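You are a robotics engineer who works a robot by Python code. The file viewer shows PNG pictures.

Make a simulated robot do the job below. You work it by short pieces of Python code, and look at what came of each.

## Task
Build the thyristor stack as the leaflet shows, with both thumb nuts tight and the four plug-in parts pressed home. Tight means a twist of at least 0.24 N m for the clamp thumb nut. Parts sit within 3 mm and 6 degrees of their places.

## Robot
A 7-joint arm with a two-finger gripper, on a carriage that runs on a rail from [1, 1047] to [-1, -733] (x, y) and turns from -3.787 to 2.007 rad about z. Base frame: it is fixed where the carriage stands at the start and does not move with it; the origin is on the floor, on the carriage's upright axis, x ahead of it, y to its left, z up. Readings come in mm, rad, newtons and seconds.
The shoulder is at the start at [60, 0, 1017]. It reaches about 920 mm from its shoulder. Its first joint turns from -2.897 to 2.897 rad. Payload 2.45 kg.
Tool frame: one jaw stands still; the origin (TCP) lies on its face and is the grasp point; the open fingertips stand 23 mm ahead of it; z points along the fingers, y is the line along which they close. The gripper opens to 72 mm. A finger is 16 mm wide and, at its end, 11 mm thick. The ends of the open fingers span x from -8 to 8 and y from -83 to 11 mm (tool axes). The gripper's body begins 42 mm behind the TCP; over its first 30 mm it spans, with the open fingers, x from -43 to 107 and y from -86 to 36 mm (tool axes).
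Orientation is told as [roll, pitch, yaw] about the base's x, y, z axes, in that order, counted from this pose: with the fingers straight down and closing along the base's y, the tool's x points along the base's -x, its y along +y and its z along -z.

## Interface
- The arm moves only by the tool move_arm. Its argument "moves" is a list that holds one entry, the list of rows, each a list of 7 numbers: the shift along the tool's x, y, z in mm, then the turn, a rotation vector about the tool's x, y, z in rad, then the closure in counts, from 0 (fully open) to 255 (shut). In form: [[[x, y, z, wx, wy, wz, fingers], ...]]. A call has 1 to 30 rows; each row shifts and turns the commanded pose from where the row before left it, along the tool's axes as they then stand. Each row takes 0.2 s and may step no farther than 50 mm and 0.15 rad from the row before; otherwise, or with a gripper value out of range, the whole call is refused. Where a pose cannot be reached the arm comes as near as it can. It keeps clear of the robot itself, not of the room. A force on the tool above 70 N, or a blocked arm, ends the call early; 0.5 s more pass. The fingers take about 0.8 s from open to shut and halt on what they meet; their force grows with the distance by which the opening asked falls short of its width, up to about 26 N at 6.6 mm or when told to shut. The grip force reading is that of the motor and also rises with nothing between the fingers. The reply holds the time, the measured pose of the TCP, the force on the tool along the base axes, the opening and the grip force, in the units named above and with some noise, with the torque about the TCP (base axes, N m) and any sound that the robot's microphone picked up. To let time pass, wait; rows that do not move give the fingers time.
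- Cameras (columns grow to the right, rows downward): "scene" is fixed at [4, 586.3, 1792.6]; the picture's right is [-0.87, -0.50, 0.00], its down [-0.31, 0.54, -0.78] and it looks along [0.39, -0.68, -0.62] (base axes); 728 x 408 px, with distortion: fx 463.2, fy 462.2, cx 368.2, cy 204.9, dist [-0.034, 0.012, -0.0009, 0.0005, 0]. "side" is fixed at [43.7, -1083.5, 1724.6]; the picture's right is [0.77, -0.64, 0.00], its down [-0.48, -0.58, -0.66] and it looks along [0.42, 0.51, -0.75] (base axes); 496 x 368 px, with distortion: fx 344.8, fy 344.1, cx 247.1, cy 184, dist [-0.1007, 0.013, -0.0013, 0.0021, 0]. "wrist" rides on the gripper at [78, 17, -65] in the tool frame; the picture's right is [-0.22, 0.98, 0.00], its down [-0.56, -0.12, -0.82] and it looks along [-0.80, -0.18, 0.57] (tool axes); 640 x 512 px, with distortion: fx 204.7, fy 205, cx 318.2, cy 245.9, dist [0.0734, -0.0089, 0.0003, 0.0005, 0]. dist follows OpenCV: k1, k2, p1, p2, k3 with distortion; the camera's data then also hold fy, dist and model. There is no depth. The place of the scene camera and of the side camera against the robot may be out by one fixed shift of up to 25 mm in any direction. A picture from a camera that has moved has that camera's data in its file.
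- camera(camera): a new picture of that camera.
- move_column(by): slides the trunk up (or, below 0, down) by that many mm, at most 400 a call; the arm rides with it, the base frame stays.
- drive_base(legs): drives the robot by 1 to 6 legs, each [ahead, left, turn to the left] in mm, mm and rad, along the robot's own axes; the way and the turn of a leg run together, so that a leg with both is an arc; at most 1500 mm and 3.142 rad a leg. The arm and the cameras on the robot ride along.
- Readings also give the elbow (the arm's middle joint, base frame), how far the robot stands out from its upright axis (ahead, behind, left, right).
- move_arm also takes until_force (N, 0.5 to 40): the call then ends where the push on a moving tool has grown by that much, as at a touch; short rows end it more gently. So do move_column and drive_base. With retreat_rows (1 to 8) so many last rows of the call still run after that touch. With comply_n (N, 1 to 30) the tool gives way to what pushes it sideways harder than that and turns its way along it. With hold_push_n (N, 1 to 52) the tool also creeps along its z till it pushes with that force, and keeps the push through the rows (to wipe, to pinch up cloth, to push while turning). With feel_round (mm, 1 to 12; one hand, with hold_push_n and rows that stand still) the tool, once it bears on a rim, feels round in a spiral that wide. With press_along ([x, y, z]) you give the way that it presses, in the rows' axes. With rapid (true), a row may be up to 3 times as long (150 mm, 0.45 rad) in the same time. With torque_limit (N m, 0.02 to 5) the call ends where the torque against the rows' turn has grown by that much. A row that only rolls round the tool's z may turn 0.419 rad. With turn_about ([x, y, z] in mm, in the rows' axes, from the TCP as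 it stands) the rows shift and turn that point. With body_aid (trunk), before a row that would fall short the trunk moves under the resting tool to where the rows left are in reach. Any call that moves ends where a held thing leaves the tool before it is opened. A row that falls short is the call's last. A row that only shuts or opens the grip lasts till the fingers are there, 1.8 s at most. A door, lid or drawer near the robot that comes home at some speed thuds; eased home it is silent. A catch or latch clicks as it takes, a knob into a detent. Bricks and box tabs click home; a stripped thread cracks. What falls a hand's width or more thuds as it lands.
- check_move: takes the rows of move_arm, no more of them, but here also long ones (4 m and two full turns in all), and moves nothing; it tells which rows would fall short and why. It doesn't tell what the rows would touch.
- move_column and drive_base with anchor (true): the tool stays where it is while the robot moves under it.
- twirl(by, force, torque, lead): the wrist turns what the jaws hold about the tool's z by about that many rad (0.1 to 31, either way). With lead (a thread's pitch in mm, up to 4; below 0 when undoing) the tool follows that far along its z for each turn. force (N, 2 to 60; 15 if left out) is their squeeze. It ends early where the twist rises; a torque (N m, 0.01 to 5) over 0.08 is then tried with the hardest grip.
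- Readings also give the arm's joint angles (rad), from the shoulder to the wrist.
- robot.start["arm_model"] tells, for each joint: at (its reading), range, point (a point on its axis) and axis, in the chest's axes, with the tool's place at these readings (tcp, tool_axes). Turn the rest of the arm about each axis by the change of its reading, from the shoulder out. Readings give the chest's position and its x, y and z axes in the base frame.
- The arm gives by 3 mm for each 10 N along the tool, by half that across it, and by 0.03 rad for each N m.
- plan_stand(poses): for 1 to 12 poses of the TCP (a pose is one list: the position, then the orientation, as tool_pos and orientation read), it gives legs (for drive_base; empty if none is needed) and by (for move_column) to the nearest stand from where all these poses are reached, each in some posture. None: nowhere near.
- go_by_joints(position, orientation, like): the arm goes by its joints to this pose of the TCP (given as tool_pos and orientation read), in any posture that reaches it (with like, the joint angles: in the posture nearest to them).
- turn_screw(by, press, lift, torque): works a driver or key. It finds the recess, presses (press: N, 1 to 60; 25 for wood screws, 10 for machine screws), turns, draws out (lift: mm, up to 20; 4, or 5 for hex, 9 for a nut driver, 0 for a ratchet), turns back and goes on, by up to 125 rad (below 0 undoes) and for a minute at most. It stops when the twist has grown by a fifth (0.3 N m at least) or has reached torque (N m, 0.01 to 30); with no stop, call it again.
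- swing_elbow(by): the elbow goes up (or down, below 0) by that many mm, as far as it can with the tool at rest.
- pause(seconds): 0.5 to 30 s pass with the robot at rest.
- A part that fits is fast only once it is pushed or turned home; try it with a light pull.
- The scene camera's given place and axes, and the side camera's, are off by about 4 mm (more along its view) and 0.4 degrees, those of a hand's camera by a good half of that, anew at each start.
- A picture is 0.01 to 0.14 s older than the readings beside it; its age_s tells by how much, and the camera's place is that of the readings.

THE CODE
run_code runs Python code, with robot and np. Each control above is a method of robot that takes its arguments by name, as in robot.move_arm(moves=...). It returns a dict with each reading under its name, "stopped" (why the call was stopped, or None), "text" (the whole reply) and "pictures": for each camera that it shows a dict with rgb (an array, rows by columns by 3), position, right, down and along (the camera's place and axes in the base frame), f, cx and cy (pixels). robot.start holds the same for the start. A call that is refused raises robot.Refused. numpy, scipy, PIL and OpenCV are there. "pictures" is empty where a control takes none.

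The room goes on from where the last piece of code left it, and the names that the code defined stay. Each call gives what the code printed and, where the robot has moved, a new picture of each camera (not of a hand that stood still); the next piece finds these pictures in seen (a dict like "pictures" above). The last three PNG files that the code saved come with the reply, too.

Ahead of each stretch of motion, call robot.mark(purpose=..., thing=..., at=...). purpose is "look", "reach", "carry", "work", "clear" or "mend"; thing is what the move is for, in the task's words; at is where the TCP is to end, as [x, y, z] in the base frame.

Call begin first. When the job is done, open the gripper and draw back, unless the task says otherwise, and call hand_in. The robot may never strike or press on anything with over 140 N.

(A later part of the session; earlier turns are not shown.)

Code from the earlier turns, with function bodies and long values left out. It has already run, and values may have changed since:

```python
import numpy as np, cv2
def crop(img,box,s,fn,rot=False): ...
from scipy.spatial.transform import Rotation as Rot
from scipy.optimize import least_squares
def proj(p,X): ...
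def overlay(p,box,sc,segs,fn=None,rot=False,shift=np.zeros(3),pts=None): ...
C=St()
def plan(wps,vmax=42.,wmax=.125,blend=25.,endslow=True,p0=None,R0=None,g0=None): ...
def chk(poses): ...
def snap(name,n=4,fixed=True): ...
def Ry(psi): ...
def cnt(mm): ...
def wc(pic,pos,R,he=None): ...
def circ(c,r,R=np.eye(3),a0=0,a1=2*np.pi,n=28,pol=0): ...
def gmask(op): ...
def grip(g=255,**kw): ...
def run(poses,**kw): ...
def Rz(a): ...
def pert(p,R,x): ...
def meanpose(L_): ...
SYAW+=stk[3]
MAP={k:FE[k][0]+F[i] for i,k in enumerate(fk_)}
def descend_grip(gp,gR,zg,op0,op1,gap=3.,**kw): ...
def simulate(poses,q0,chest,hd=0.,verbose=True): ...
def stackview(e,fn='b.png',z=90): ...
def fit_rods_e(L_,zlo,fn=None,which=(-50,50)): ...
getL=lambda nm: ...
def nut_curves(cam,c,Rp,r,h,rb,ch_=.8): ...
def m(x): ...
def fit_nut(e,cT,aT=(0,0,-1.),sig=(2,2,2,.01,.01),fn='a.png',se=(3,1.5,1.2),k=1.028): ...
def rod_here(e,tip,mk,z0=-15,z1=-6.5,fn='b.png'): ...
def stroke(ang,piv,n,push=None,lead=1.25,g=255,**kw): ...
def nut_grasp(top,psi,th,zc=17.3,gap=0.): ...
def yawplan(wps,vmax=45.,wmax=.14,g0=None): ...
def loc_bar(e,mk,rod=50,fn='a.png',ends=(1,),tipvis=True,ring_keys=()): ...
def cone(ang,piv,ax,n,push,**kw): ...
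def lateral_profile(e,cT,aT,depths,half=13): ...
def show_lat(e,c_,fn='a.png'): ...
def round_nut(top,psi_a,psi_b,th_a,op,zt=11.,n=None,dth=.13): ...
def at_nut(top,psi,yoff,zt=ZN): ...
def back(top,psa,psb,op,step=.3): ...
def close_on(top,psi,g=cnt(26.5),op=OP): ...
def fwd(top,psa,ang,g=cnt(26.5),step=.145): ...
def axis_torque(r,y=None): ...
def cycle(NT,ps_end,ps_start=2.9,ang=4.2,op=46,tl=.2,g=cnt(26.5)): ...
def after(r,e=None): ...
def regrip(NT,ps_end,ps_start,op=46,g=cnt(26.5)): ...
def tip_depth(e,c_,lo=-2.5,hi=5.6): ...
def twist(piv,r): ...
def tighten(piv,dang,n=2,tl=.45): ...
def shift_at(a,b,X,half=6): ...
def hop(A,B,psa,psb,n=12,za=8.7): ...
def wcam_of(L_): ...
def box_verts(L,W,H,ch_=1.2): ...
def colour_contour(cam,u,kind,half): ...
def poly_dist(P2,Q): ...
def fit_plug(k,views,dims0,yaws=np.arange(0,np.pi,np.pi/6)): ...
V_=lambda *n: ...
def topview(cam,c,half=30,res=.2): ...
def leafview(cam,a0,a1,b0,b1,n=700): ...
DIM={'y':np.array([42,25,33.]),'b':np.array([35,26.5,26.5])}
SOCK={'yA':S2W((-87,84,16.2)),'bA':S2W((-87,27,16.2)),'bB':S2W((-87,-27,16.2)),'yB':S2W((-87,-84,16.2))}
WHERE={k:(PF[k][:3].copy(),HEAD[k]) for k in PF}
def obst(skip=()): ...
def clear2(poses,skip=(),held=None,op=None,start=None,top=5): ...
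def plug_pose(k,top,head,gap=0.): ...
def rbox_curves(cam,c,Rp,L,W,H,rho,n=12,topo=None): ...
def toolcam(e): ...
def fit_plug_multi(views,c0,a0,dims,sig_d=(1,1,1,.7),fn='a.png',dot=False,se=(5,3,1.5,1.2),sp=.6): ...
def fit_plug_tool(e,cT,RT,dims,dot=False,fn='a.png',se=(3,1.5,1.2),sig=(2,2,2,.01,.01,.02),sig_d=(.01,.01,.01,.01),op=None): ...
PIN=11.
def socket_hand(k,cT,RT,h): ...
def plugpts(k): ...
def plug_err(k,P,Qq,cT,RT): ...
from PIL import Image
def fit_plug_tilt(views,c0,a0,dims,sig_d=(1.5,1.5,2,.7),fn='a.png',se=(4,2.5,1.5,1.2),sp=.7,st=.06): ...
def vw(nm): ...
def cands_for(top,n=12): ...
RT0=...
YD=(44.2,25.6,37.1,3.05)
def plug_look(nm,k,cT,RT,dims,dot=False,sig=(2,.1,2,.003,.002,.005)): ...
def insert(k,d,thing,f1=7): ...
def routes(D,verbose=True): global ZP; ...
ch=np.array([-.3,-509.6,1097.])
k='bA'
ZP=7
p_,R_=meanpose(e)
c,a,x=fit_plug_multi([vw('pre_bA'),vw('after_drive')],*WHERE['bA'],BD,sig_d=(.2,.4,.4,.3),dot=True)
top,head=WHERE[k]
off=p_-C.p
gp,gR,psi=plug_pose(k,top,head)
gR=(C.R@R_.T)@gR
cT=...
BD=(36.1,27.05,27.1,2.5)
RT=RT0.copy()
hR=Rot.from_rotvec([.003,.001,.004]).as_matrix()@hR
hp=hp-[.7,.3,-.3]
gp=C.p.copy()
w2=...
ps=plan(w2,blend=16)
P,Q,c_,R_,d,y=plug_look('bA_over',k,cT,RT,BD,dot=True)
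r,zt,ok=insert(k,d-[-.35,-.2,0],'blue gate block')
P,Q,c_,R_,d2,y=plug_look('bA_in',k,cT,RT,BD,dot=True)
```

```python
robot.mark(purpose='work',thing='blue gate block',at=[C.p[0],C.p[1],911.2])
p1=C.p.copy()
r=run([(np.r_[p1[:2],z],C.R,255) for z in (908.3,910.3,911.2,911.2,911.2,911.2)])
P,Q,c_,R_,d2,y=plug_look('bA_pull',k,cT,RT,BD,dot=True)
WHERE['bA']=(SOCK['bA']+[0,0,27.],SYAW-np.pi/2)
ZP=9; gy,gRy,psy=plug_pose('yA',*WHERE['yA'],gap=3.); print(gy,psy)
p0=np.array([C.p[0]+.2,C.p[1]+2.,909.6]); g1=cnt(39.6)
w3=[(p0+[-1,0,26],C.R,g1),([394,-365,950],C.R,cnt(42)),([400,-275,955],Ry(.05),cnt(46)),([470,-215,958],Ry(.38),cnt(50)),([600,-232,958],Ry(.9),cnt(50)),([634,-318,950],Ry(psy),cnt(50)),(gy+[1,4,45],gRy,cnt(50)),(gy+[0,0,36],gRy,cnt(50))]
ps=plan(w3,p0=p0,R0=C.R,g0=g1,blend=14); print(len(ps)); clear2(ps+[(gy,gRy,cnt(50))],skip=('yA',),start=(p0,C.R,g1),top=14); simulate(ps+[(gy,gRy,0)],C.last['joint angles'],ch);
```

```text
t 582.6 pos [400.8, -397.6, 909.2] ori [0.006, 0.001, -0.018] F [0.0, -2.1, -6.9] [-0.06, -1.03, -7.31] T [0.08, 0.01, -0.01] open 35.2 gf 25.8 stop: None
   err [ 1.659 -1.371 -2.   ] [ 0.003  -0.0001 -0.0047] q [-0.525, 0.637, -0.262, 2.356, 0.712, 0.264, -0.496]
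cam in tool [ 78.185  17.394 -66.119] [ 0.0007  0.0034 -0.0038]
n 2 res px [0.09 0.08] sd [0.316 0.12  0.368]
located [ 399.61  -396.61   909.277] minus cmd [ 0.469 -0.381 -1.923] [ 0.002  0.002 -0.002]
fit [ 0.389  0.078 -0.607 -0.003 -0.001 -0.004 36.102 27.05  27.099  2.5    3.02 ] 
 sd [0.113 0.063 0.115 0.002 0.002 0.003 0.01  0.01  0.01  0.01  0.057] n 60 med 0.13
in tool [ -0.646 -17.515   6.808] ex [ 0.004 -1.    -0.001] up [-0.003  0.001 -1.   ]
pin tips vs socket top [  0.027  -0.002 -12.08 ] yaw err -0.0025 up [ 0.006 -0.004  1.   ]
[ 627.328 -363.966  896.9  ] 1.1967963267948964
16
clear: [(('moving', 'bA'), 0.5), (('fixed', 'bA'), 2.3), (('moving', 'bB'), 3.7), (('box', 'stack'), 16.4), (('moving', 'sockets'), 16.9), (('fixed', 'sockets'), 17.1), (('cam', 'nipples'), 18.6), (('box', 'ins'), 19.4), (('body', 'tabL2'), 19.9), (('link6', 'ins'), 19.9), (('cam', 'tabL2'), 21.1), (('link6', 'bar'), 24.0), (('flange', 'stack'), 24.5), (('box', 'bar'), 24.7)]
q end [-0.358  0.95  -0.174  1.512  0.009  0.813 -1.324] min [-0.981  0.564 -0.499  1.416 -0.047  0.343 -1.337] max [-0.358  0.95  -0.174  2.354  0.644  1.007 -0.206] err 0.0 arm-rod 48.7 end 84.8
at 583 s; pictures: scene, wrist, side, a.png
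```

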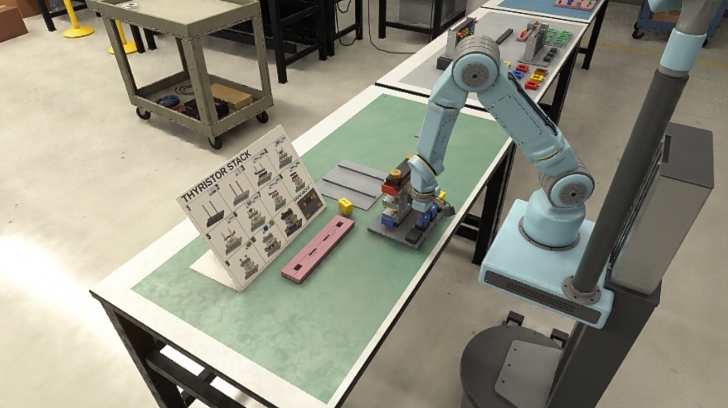

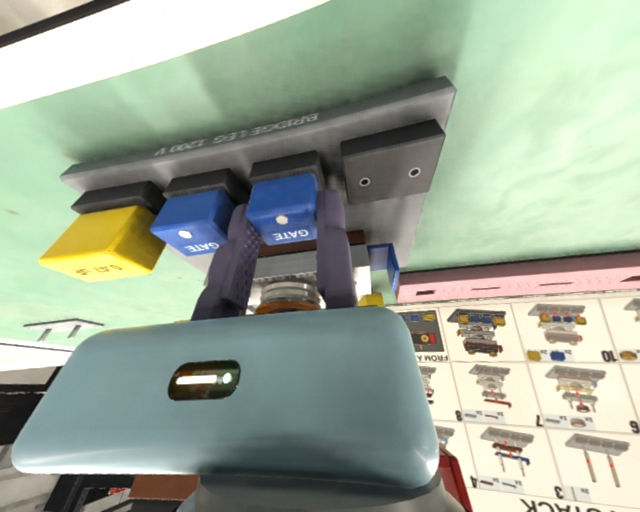

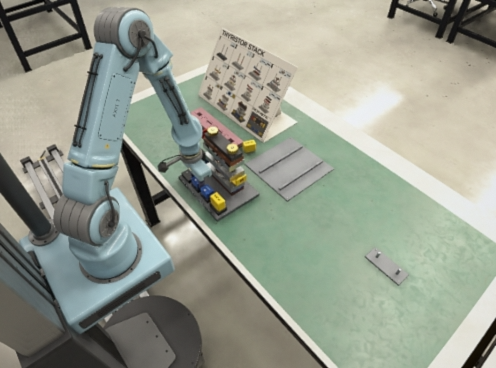

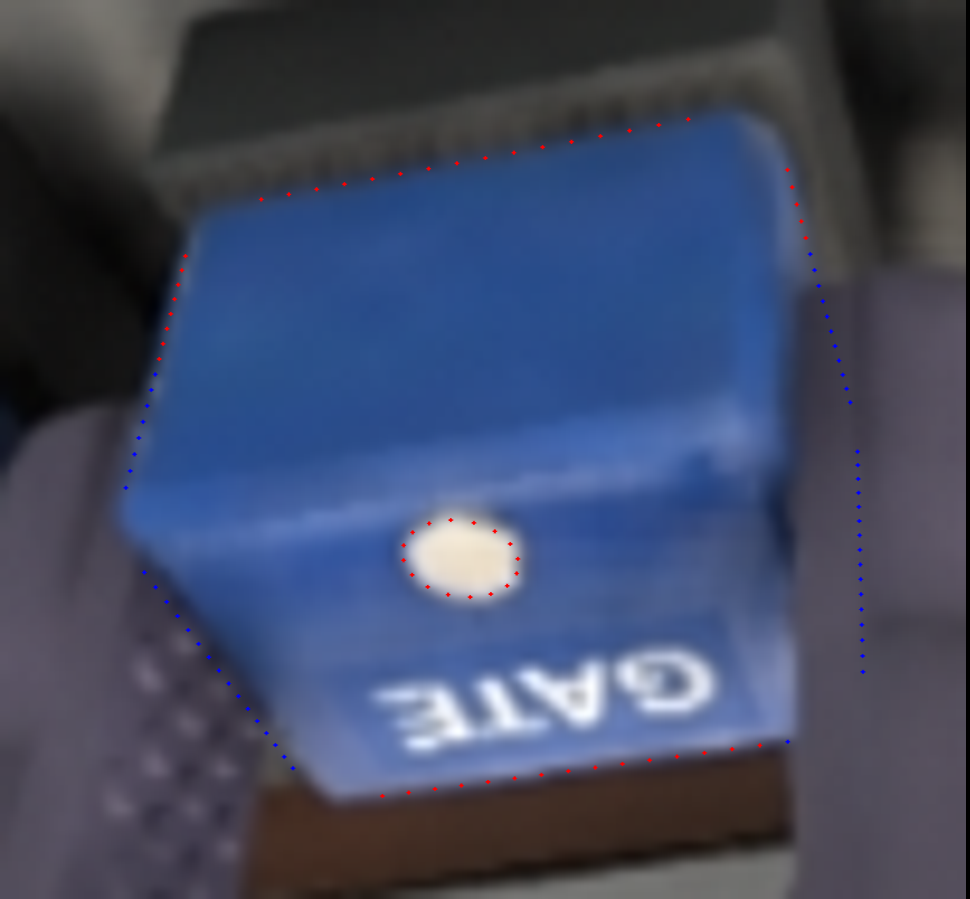

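```python
p0=np.array([C.p[0]+.2,C.p[1]+1.7,909.6]); g1=cnt(40)
robot.mark(purpose='clear',thing='blue gate block',at=list(p0+[-1,0,34]))
r=run([(np.r_[C.p[:2]+[.2,0],909.6],C.R,g1),(p0,C.R,g1)])
w3=[(p0+[-1,0,36],C.R,g1),([394,-360,955],C.R,cnt(42)),([400,-275,957],Ry(.05),cnt(46)),([470,-215,958],Ry(.38),cnt(50)),([600,-232,958],Ry(.9),cnt(50)),([634,-318,950],Ry(psy),cnt(50)),(gy+[1,4,46],gRy,cnt(50)),(gy+[0,0,37],gRy,cnt(50))]
ps=plan(w3,blend=12); clear2(ps,top=6)
if r['opening']>38.5:
    k='yA'; robot.mark(purpose='reach',thing='yellow capacitor',at=list(gy))
    r=run(ps); e=snap('pre_yA')
    p_,R_=meanpose(e); e['cam']=wc(e['w'],p_,R_)
    c,Rp,x=fit_plug_tilt([vw('pre_yA'),vw('pre_yB'),vw('yB_grip')],*WHERE['yA'],YD,sig_d=(.2,.4,.4,.3),st=.003,sp=1.2); print(c,np.arctan2(Rp[1,0],Rp[0,0]))
```

```text
t 583.3 pos [400.7, -394.7, 909.3] ori [-0.004, -0.004, -0.017] F [-0.7, -0.2, 0.2]  T [-0.01, -0.01, 0.02] open 40.0 gf 0.0 stop: None
   err [ 1.359 -0.171 -0.3  ] [-0.0071 -0.0049 -0.0037] q [-0.545, 0.637, -0.274, 2.356, 0.709, 0.264, -0.483]
clear: [(('fixed', 'bA'), 1.4), (('moving', 'bB'), 2.4), (('moving', 'bA'), 2.5), (('box', 'stack'), 16.3), (('moving', 'sockets'), 17.5), (('fixed', 'sockets'), 17.6)]
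t 587.0 pos [628.0, -364.5, 934.6] ori [-0.004, 0.006, 1.192] F [-0.1, -0.4, -0.3]  T [0.04, -0.01, -0.01] open 49.2 gf 0.0 stop: None
   err [ 0.672 -0.534  0.7  ] [-0.0071 -0.0015 -0.0048] q [-0.363, 0.888, -0.192, 1.508, -0.026, 0.89, -1.335]
cam in tool [ 78.633  16.494 -64.996] [-0.0014  0.0014 -0.0038]
fit [-1.206 -2.106  0.619  0.018 43.824 25.206 37.693  3.258 -0.002  0.     0.533  2.425 -0.818  0.942  2.132 -0.691] 
 sd [0.306 0.266 0.556 0.004 0.16  0.177 0.19  0.258 0.003 0.002 0.25  0.477 0.269 0.258 0.494 0.309] n 210 med 0.19
[ 649.394 -375.206  888.519] -0.3556816569857348
at 587 s; pictures: scene, wrist, side, a.png
```

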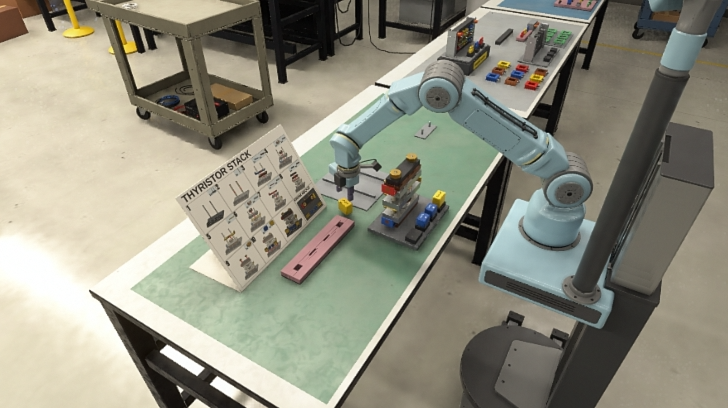

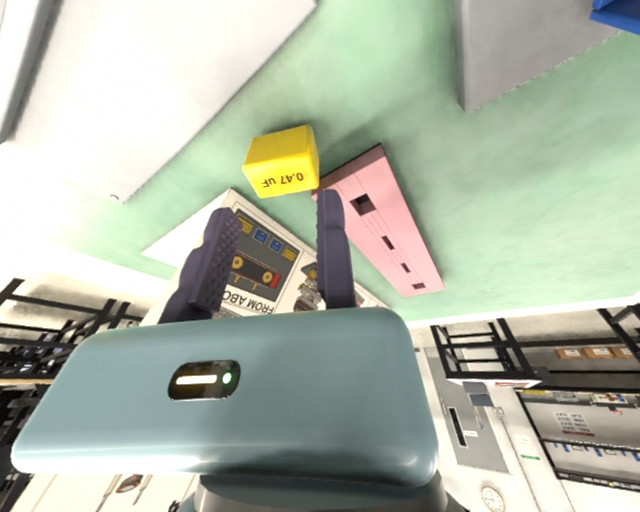

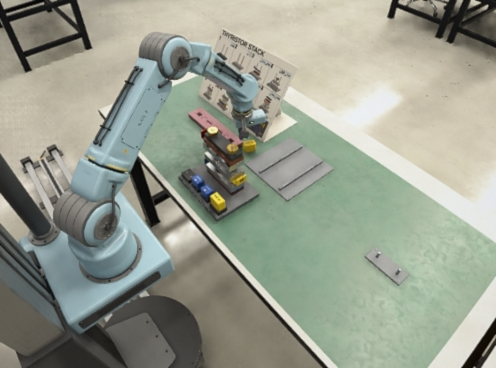

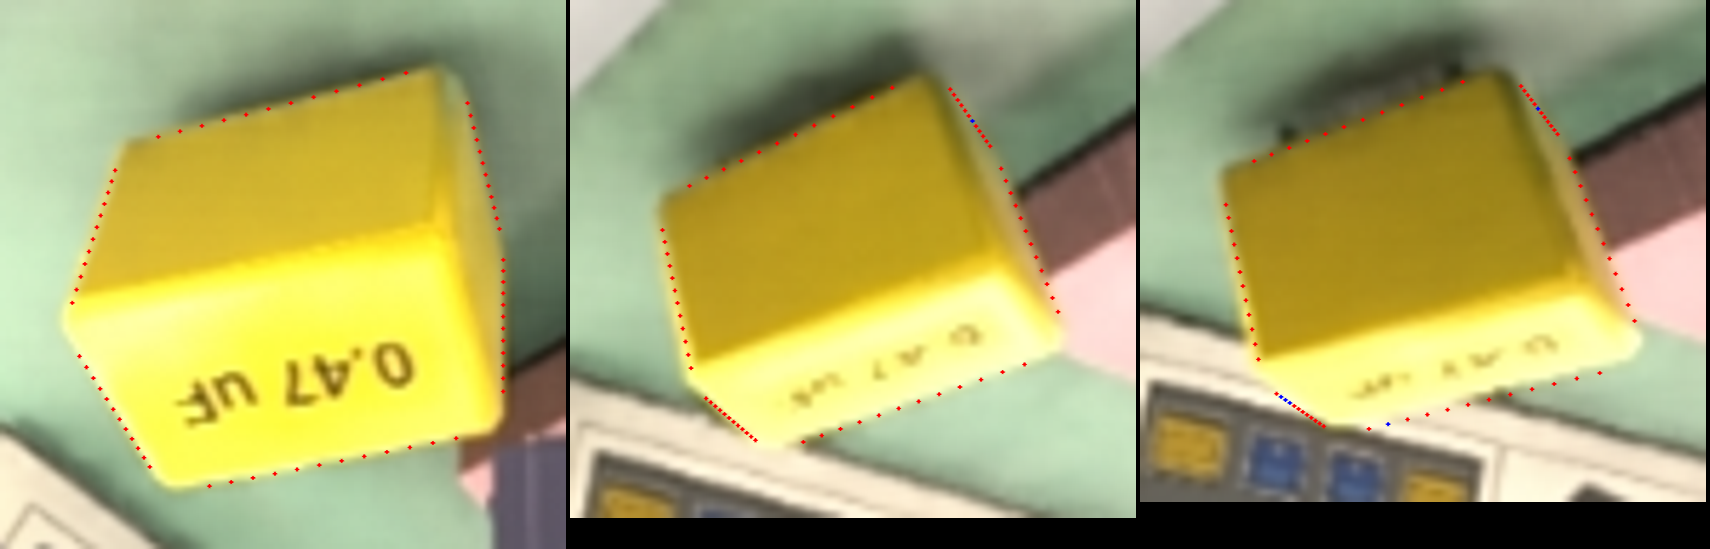

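```python
WHERE[k]=(c+[.2,.5,-.3],np.arctan2(Rp[1,0],Rp[0,0])); top,head=WHERE[k]
off=p_-C.p; print('off',off)
gp,gR,psi=plug_pose(k,top,head); gR=(C.R@R_.T)@gR; gp=gp-off*[1,1,.5]; print(gp,psi)
robot.mark(purpose='reach',thing='yellow capacitor',at=list(gp))
r=descend_grip(gp,gR,gp[2],50,46.5,gap=3.,until_force=4)
if not r['stopped']:
    r=grip(255); e=snap('yA_grip',fixed=False)
    cT,RT=fit_plug_tool(e,np.array([0,-r['opening']/2,ZP]),RT0,YD,sig=(2,.1,2,.003,.002,.005))
```

```text
off [ 0.602 -0.862  0.632]
[ 628.369 -366.183  896.903] 1.2151146698091617
t 589.2 pos [629.1, -367.1, 898.1] ori [-0.002, -0.006, 1.212] F [0.5, -0.1, -0.2]  T [0.01, 0.02, 0.01] open 47.3 gf 0.0 stop: None
   err [ 0.825 -0.952  1.197] [-0.0025 -0.0045 -0.006 ] q [-0.337, 0.948, -0.161, 1.513, 0.003, 0.806, -1.339]
t 590.2 pos [629.3, -367.2, 898.2] ori [-0.002, -0.006, 1.212] F [1.0, -0.4, -0.6] [0.23, 0.04, 0.07] T [0.04, -0.01, -0.01] open 42.6 gf 25.3 stop: None
   err [ 1.025 -1.052  1.297] [-0.0025 -0.0045 -0.006 ] q [-0.337, 0.948, -0.161, 1.513, 0.003, 0.805, -1.339]
cam in tool [ 77.031  17.193 -63.698] [-0.0016  0.001  -0.0005]
fit [-1.323 -0.125  1.969 -0.001 -0.002  0.002 44.198 25.601 37.101  3.05   3.3  ] 
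 sd [0.12  0.064 0.112 0.003 0.002 0.003 0.01  0.01  0.01  0.01  0.3  ] n 58 med 0.13
in tool [ -1.323 -21.425  10.969] ex [-0.002 -1.    -0.002] up [-0.001  0.002 -1.   ]
at 590 s; pictures: scene, wrist, side, a.png
```

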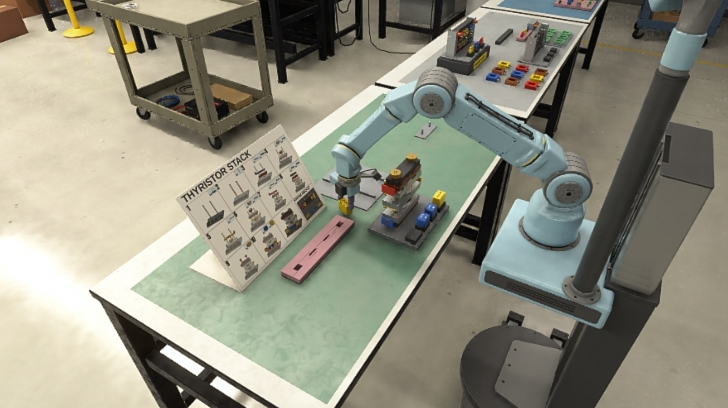

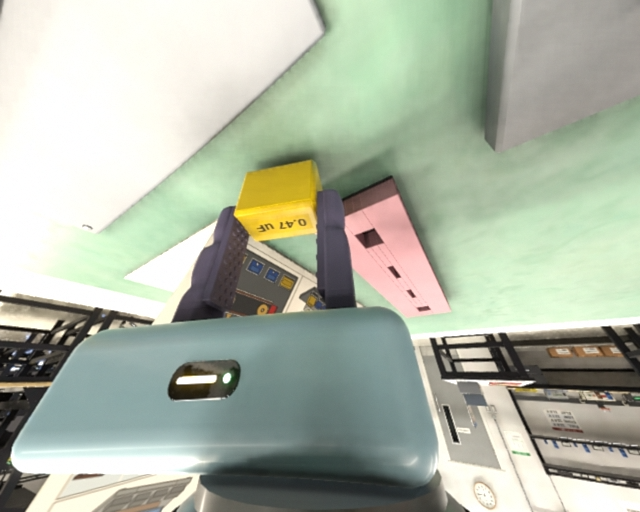

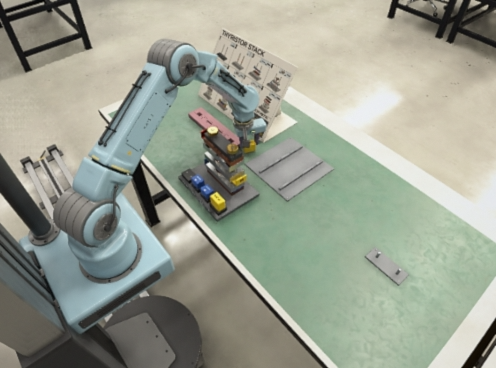

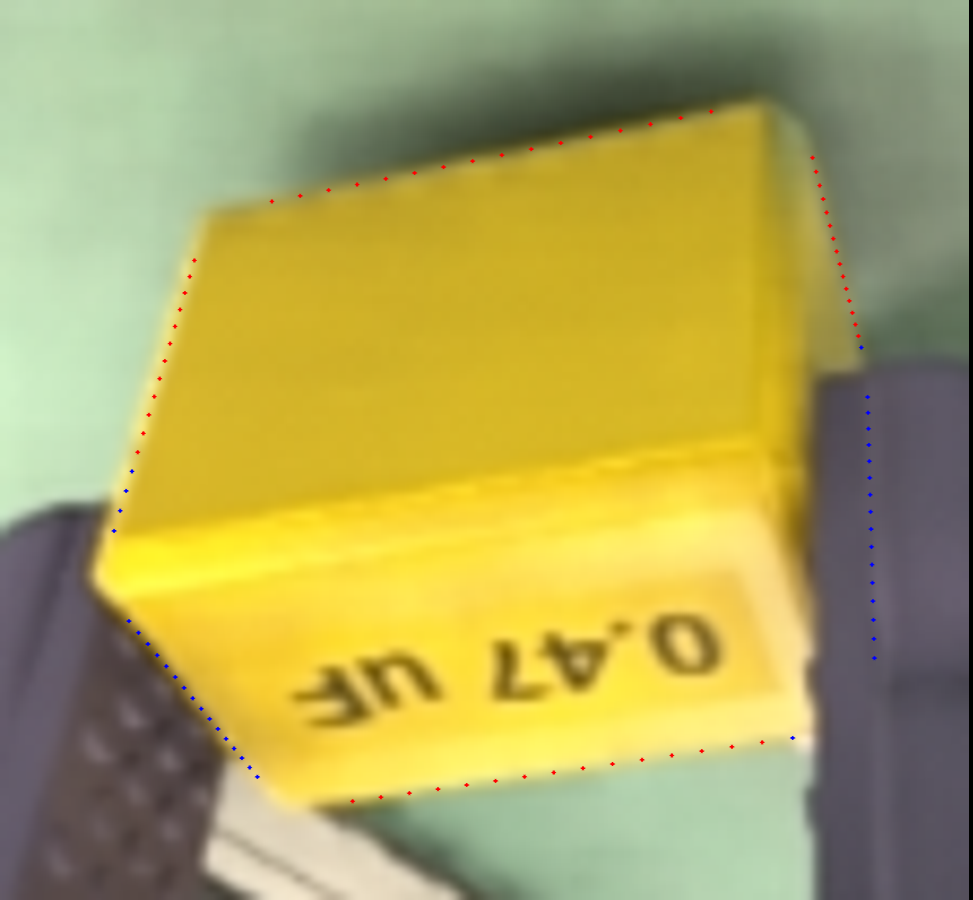

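```python
RT=RT0.copy(); hp,hR=socket_hand(k,cT,RT,PIN+7.5); hR=Rot.from_rotvec([.004,.001,.004]).as_matrix()@hR; hp=hp-[.0,-.2,0]; print(hp)
gp=C.p.copy()
w2=[(gp+[2,0,42],C.R,255),([634,-318,958],C.R,255),([600,-232,962],Ry(.9),255),([470,-215,962],Ry(.38),255),([400,-270,960],Ry(.04),255),(hp+[-1,4,11],hR,255),(hp,hR,255)]
ps=plan(w2,blend=12); clear2(ps,skip=(k,),held=plugpts(k)@RT.T+cT,op=42.6,top=8); chk(ps); simulate(ps,C.last['joint angles'],ch)
robot.mark(purpose='carry',thing='yellow capacitor',at=list(hp-[0,0,PIN+7.5]))
r=run(ps)
P,Q,c_,R_,d,y=plug_look('yA_over',k,cT,RT,YD)
```

```text
[ 399.761 -335.301  943.026]
clear: [(('held', 'sockets'), 7.4), (('moving', 'bA'), 17.2), (('held', 'bA'), 17.3), (('cam', 'tabL2'), 21.5), (('cam', 'nipples'), 21.9), (('body', 'tabL2'), 23.5), (('held', 'base'), 23.6), (('box', 'tabL2'), 24.2)]
15 every row is in reach
q end [-0.816  0.597 -0.429  2.276  0.56   0.452 -0.283] min [-0.994  0.582 -0.491  1.409 -0.055  0.452 -1.353] max [-0.345  0.912 -0.165  2.276  0.56   1.024 -0.17 ] err 0.0 arm-rod 68.5 end 68.5
t 593.7 pos [399.3, -335.9, 944.0] ori [0.002, -0.007, -0.014] F [0.6, -0.3, -0.8]  T [0.03, 0.05, 0.01] open 42.6 gf 25.7 stop: None
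   err [-0.461 -0.599  0.974] [-0.0021 -0.008  -0.0007] q [-0.822, 0.599, -0.443, 2.279, 0.579, 0.449, -0.3]
cam in tool [ 76.5    17.353 -64.302] [ 0.0006  0.0037 -0.0022]
no landmarks
located [ 399.955 -335.666  943.518] minus cmd [ 0.195 -0.365  0.492] [-0.002 -0.006  0.   ]
fit [ 0.825 -0.004 -0.763  0.001  0.    -0.005 44.202 25.599 37.099  3.051  3.3  ] 
 sd [0.115 0.063 0.109 0.003 0.002 0.003 0.01  0.01  0.01  0.01  0.3  ] n 58 med 0.07
in tool [ -0.498 -21.428  10.206] ex [ 0.005 -1.     0.   ] up [ 0.001 -0.    -1.   ]
pin tips vs socket top [-0.163 -0.04   8.722] yaw err -0.0002 up [-0.007 -0.002  1.   ]
at 594 s; pictures: scene, wrist, side, a.png
```

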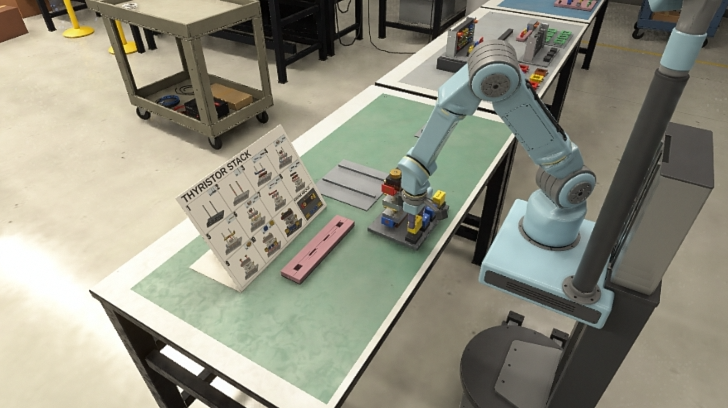

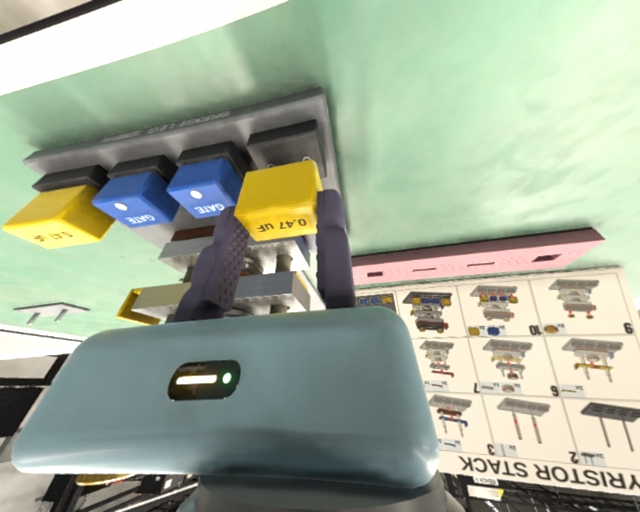

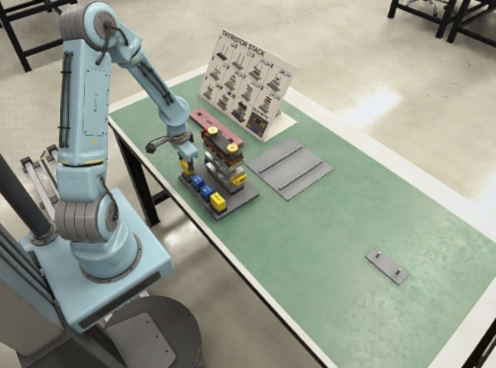

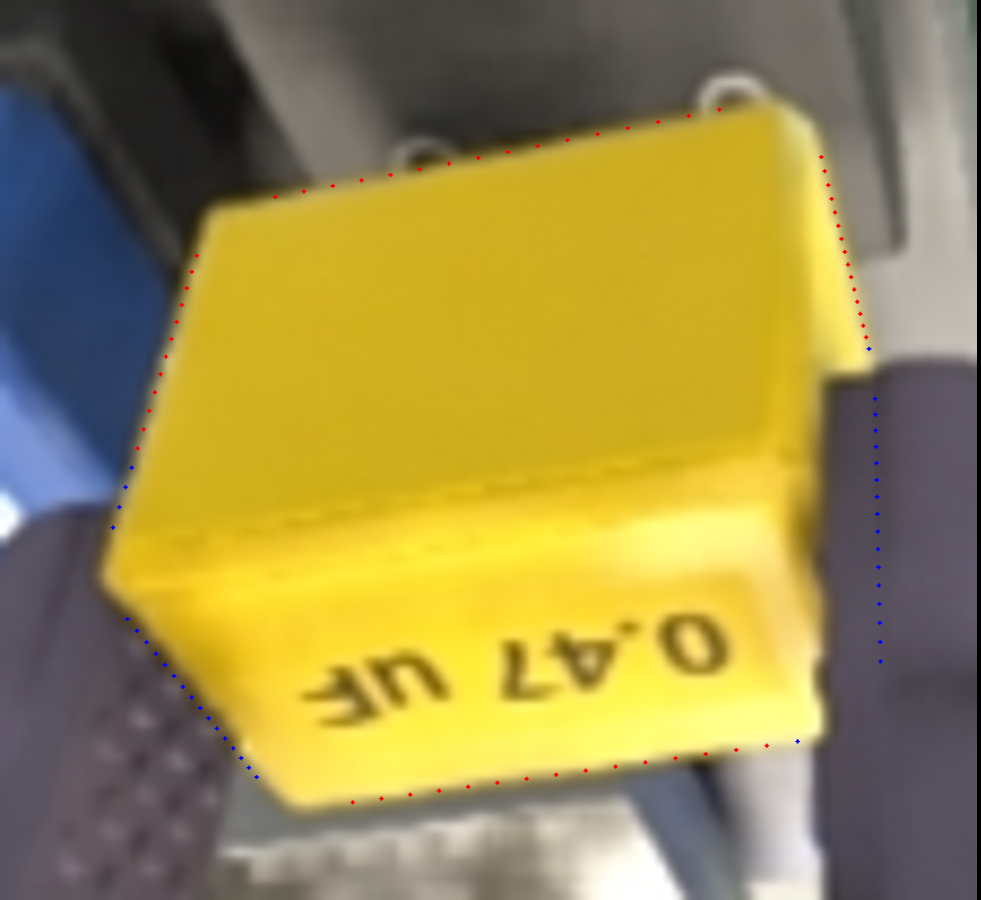

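```python
def dotuv(cam,X):
    uv=proj(cam,X[None])[0]; im=cam['rgb'].astype(float); x0,y0=np.round(uv).astype(int); w_=im[y0-9:y0+10,x0-9:x0+10,0]
    bg=np.percentile(w_,55); m=np.clip((w_-bg)/(w_.max()-bg)-.3,0,.4); yy,xx=np.mgrid[-9:10,-9:10]
    return np.array([x0+(m*xx).sum()/m.sum(),y0+(m*yy).sum()/m.sum()])
def backp(cam,uv,z,X0):
    o=least_squares(lambda v:proj(cam,np.array([[v[0],v[1],z]]))[0]-uv,X0[:2]); return np.r_[o.x,z]
DOT={kk:SOCK[kk]+Rz(SYAW)@[-7.95,0,26.3] for kk in ('bA','bB')}
for nm in ('yB_over','yB_in','after_drive','bA_over','bA_in','yA_over'):
    l=getL(nm); print(nm,backp(l['cam'],dotuv(l['cam'],DOT['bB']),DOT['bB'][2],DOT['bB'])-DOT['bB'])
l=getL('yA_over'); print('bA',backp(l['cam'],dotuv(l['cam'],DOT['bA']),DOT['bA'][2],DOT['bA'])-DOT['bA'])
sg=[]
for kk in ('s1a','s1b'):
    X=circ(MAP[kk],2.6)[0]; sg+=[(X[i],X[(i+1)%len(X)]) for i in range(0,len(X),2)]
overlay(l['cam'],(235,110,335,185),11,sg,fn='b.png',pts=[MAP['s1a'],MAP['s1b']]);
l=getL('bA_over'); overlay(l['cam'],(335,110,435,185),11,sg,fn='c.png',pts=[MAP['s1a'],MAP['s1b']]);
```

```text
yB_over [0.013 0.043 0.   ]
yB_in [0.036 0.076 0.   ]
after_drive [ 0.878 -0.644  0.   ]
bA_over [-0.147 -0.105  0.   ]
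bA_in [-0.149  0.155  0.   ]
yA_over [ 0.803 -0.436  0.   ]
bA [ 1.099 -0.278  0.   ]
at 594 s; pictures: b.png, c.png
```

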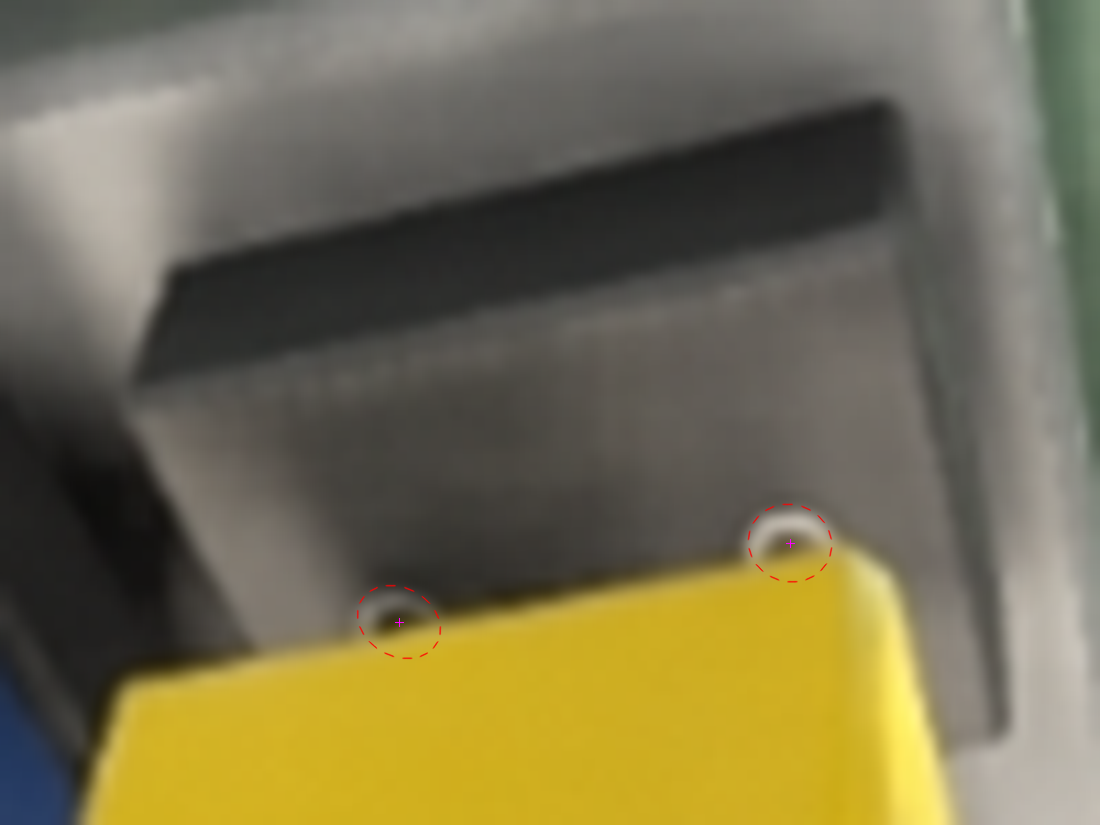

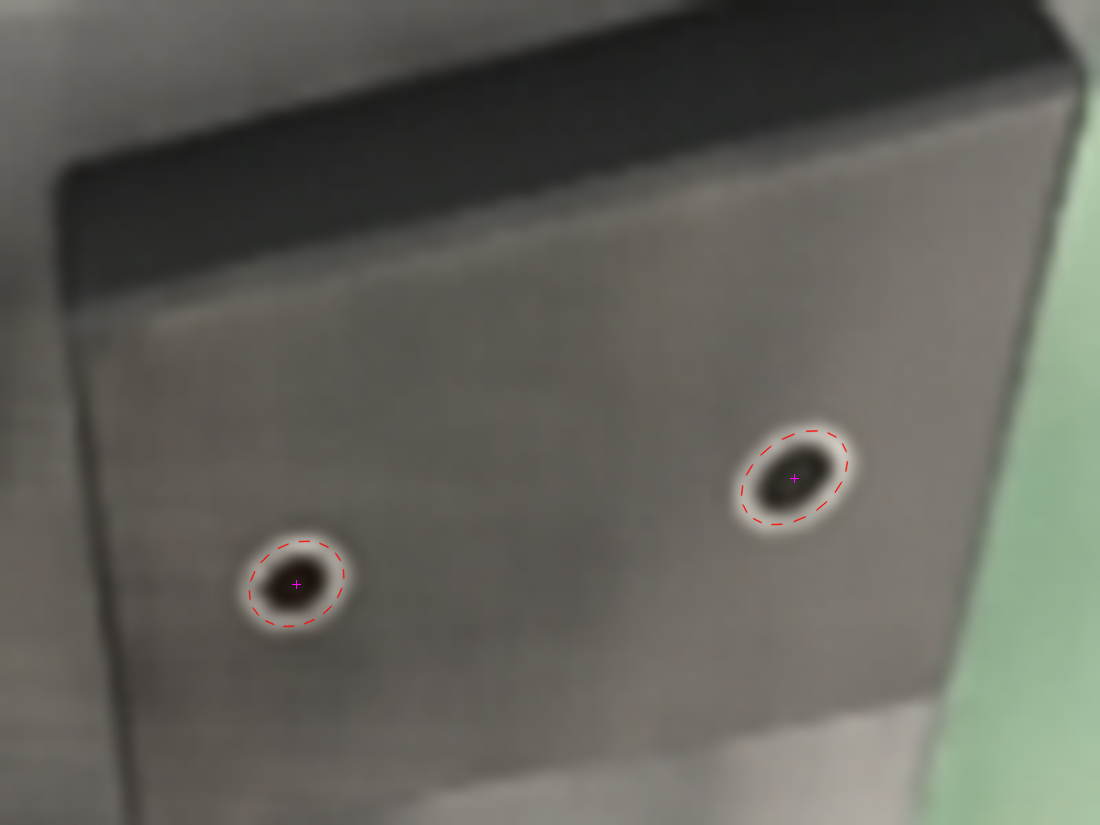

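```python
e=getL('yA_over'); p_,R0_=meanpose(e); cam=e['cam']
XX=np.array([MAP['s1a'],MAP['s1b'],DOT['bA'],DOT['bB']]); U=np.vstack([proj(cam,XX[:2])+[.1,.95],dotuv(cam,DOT['bA']),dotuv(cam,DOT['bB'])])
sg=np.array([.9]*3+[.002]*3)
o=least_squares(lambda z:np.r_[((proj(wc(e['w'],*pert(p_,R0_,z*sg)),XX)-U)/.2).ravel(),z],np.zeros(6)); P,Q=pert(p_,R0_,o.x*sg); print(P,o.fun[:8]*.2)
cT=np.array([-.8,-21.43,10.5]); d,y=plug_err(k,P,Q,cT,RT0)
r,zt,ok=insert(k,d,'yellow capacitor')
e=snap('yA_in',fixed=False); fit_plug_tool(e,cT,RT0,YD,sig=(2,.1,2,.003,.002,.005))
```

```text
[ 399.226 -335.64   943.387] [ 0.032  0.095  0.153  0.069 -0.276 -0.285  0.112  0.124]
pin tips vs socket top [-0.615  0.026  8.276] yaw err 0.0043 up [-0.006 -0.003  1.   ]
touch z 934.7496378069741
t 595.0 pos [400.3, -337.0, 931.2] ori [0.002, -0.007, -0.014] F [-0.1, 1.6, 2.0]  T [0.01, 0.05, -0.06] open 42.6 gf 25.4 stop: None
   err [-0.075 -1.673  1.95 ] [-0.0021 -0.008  -0.0007] q [-0.787, 0.627, -0.401, 2.279, 0.62, 0.408, -0.319]
t 596.5 pos [401.3, -337.0, 923.4] ori [-0.002, -0.007, -0.013] F [-0.3, 0.1, 11.7]  T [-0.17, 0.05, -0.02] open 42.6 gf 25.7 stop: None
   >> ['heard: snap']
   err [ 0.925 -1.673  5.15 ] [-0.0061 -0.008   0.0003] q [-0.773, 0.644, -0.38, 2.279, 0.642, 0.382, -0.325]
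cam in tool [ 78.793  17.644 -63.889] [ 0.0006  0.002  -0.0006]
fit [ 0.172 -0.003 -0.233  0.003  0.    -0.004 44.203 25.598 37.098  3.051  3.3  ] 
 sd [0.121 0.064 0.115 0.003 0.002 0.003 0.01  0.01  0.01  0.01  0.3  ] n 57 med 0.16
in tool [ -0.628 -21.433  10.267] ex [ 0.004 -1.     0.   ] up [ 0.003 -0.    -1.   ]
at 597 s; pictures: scene, wrist, side, a.png
```

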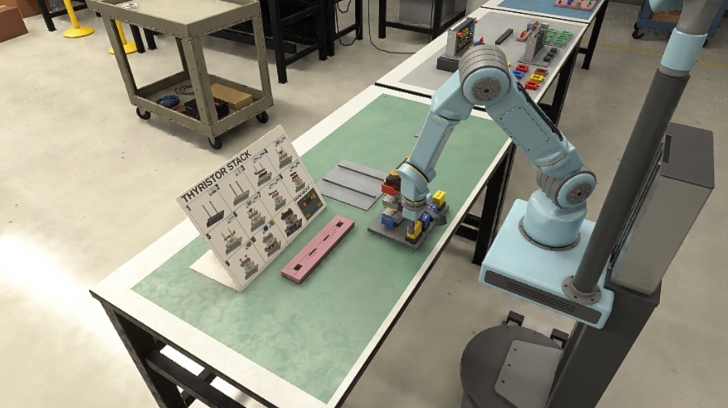

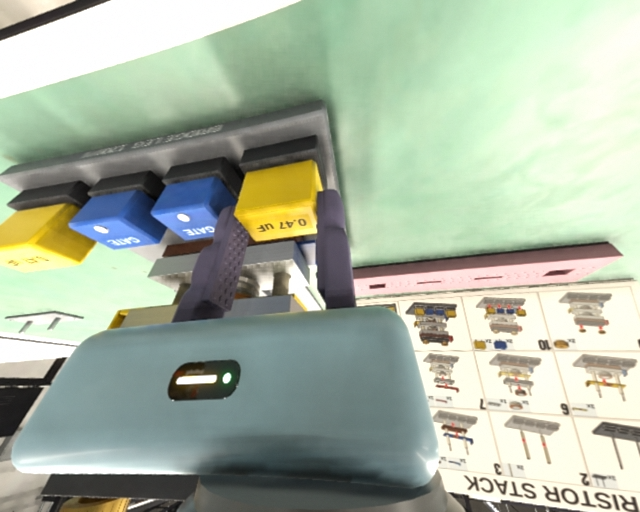

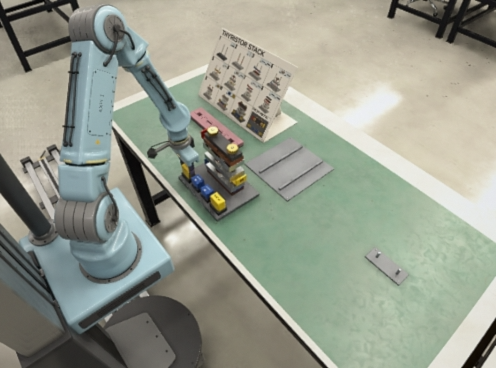

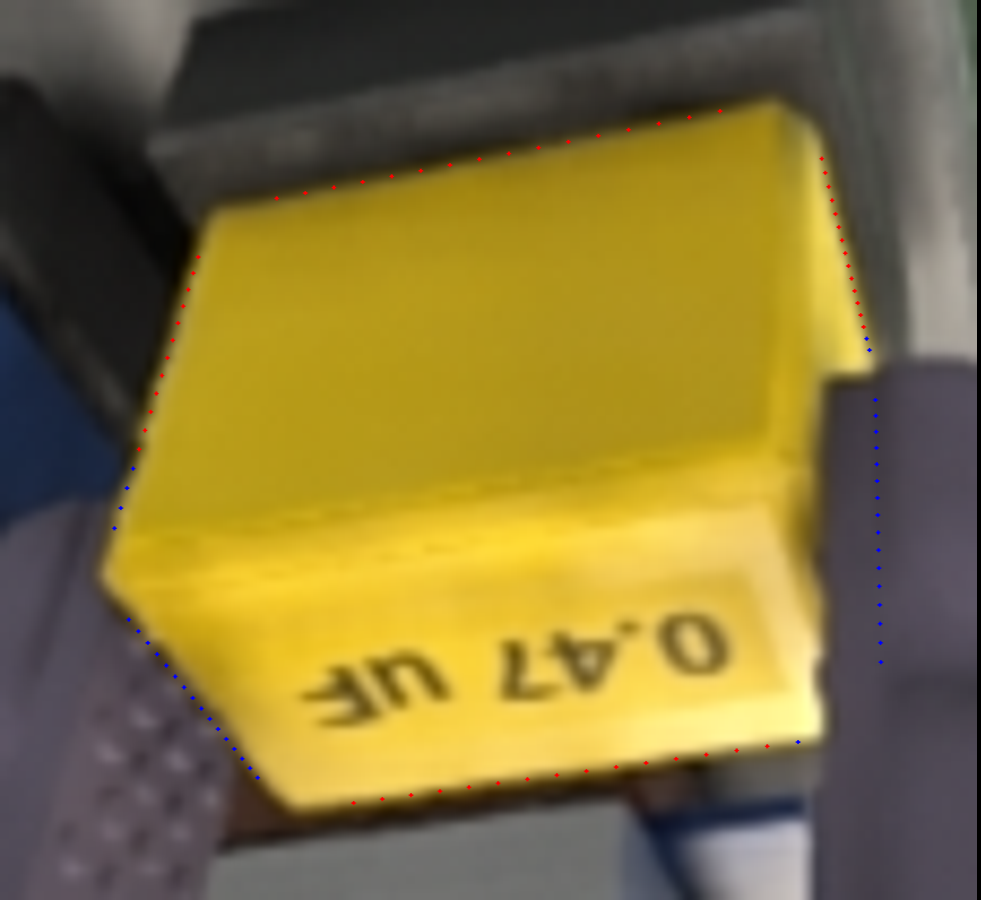

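```python
robot.mark(purpose='work',thing='yellow capacitor',at=[C.p[0],C.p[1],924.3])
p1=C.p.copy(); z0=C.last['tool_pos'][2]
r=run([(np.r_[p1[:2],z],C.R,255) for z in (921.2,923.3,924.3,924.3,924.3,924.3)])
e=snap('yA_pull',fixed=False)
WHERE['yA']=(SOCK['yA']+[0,0,36.5],SYAW-np.pi/2)
held_ok=r['contact_force'][2]<-3 and abs(r['tool_pos'][2]-z0)<1.
print('held',held_ok)
p0=np.array([C.p[0]+.2,C.p[1]+1.9,922.5]); g1=cnt(47.5); pe=np.array([340,-385,1075.])
ps=plan([(p0+[-1,0,28],C.R,g1),([365,-345,1000],C.R,cnt(60)),(pe,Ry(-.02),0)],p0=p0,g0=g1,blend=8); clear2(ps,start=(p0,C.R,g1)); simulate(ps,C.last['joint angles'],ch); chk([(p0,C.R,g1)]+ps)
if held_ok:
    robot.mark(purpose='clear',thing='yellow capacitor',at=list(pe))
    r=run([(np.r_[C.p[:2]+[.2,0],922.5],C.R,g1),(p0,C.R,g1)])
    if r['opening']>46: r=run(ps); e=snap('final')
```

```text
t 597.8 pos [401.4, -337.2, 923.6] ori [0.003, -0.007, -0.015] F [-0.1, -1.0, -8.1] [-0.54, -0.48, -6.87] T [0.06, 0.01, -0.02] open 42.6 gf 26.0 stop: None
   err [ 1.025 -1.873 -0.7  ] [-0.0011 -0.008  -0.0017] q [-0.764, 0.641, -0.374, 2.281, 0.642, 0.382, -0.328]
cam in tool [ 77.629  18.325 -64.79 ] [ 0.0009  0.006  -0.005 ]
held True
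clear: [(('fixed', 'yA'), 1.5), (('moving', 'yA'), 1.9), (('moving', 'bA'), 3.5), (('box', 'tabL2'), 23.7), (('box', 'stack'), 26.1)]
q end [-1.197  0.168 -0.851  2.396  0.016  0.75   0.009] min [-1.197  0.168 -0.851  2.273  0.016  0.461 -0.292] max [-0.831  0.6   -0.443  2.396  0.569  0.75   0.009] err 0.0 arm-rod 69.6 end 195.3
7 every row is in reach
t 598.6 pos [401.8, -334.7, 922.5] ori [0.003, -0.007, -0.015] F [-0.1, 0.0, 0.7]  T [0.01, 0.0, 0.02] open 47.1 gf 0.1 stop: None
   err [ 1.225 -1.273  0.   ] [-0.0011 -0.008  -0.0017] q [-0.77, 0.642, -0.377, 2.276, 0.639, 0.389, -0.323]
t 600.3 pos [340.1, -385.1, 1075.4] ori [0.002, -0.004, -0.025] F [-0.7, 0.3, -0.2]  T [0.0, -0.01, 0.02] open 69.6 gf 0.0 stop: None
   err [ 0.1 -0.1  0.4] [ 0.0019 -0.004  -0.005 ] q [-1.199, 0.162, -0.857, 2.4, 0.012, 0.745, 0.019]
cam in tool [ 78.383  16.971 -65.78 ] [ 0.001   0.0021 -0.0028]
at 600 s; pictures: scene, wrist, side
```

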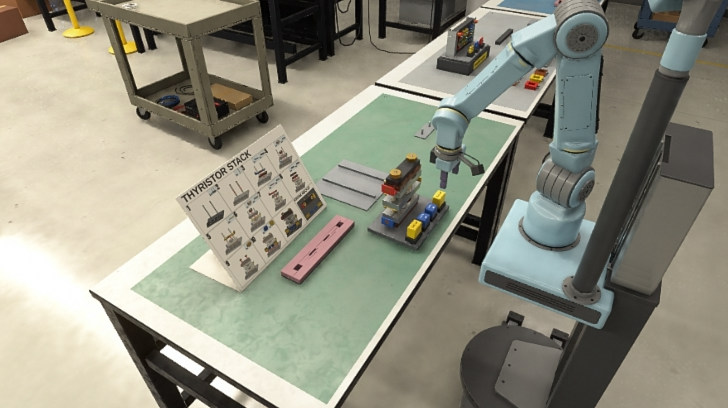

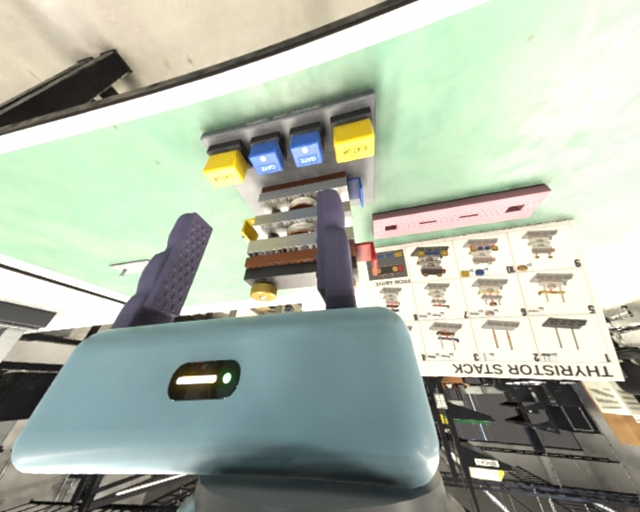

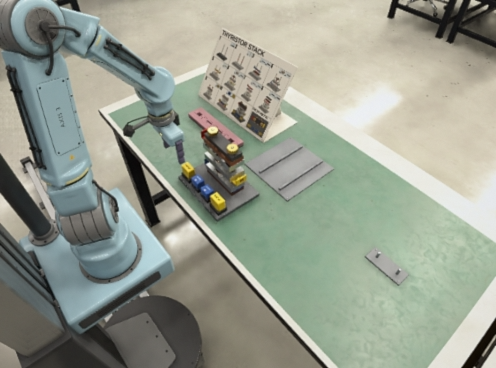

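```python
e=getL('final'); p_,R_=meanpose(e); cam=wc(e['w'],p_,R_); e['cam']=cam; mk=gmask(e['r']['opening'])
for kk,dims in (('yA',YD),('bA',BD),('bB',BD),('yB',YD)):
    c0=SOCK[kk]+[0,0,dims[2]-.7]
    c,Rp,x=fit_plug_tilt([(cam,mk)],c0,SYAW-np.pi/2,dims,sig_d=(.01,.01,.01,.01),fn=None,se=(2,1.5,1.2),st=.01)
    print(kk,'off',c-c0,'yaw',round(x[3],3))
crop(e['w']['rgb'],(190,80,420,320),4.5,'a.png',rot=True)
l=getL('pre_yA'); crop(l['w']['rgb'],(215,195,335,320),8,'b.png',rot=True)
s=Image.fromarray(e['s']['rgb']).crop((355,140,465,260)).resize((770,840),Image.LANCZOS); d_=Image.fromarray(e['d']['rgb']).crop((165,112,275,232)).resize((770,840),Image.LANCZOS)
Image.fromarray(np.hstack([np.array(s),np.array(d_)])).save('c.png')
```

```text
fit [ 0.268 -0.22   2.06  -0.009 44.2   25.6   37.1    3.05   0.002  0.004] 
 sd [0.364 0.078 0.5   0.007 0.01  0.01  0.01  0.01  0.005 0.007] n 72 med 0.12
yA off [ 0.268 -0.22   2.06 ] yaw -0.009
fit [ 0.418  0.038  1.173 -0.025 36.1   27.051 27.1    2.5   -0.005  0.001] 
 sd [0.501 0.225 0.791 0.008 0.01  0.01  0.01  0.01  0.007 0.009] n 72 med 0.14
bA off [0.418 0.038 1.173] yaw -0.025
fit [ 0.838 -0.077 -0.222 -0.012 36.1   27.05  27.1    2.5   -0.001 -0.001] 
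 sd [0.402 0.331 0.66  0.009 0.01  0.01  0.01  0.01  0.008 0.008] n 72 med 0.13
bB off [ 0.838 -0.077 -0.222] yaw -0.012
fit [-0.016  1.044  2.77   0.02  44.199 25.6   37.101  3.05   0.011  0.01 ] 
 sd [0.38  0.422 0.566 0.007 0.01  0.01  0.01  0.01  0.008 0.006] n 72 med 0.15
yB off [-0.016  1.044  2.77 ] yaw 0.02
at 600 s; pictures: a.png, b.png, c.png
```

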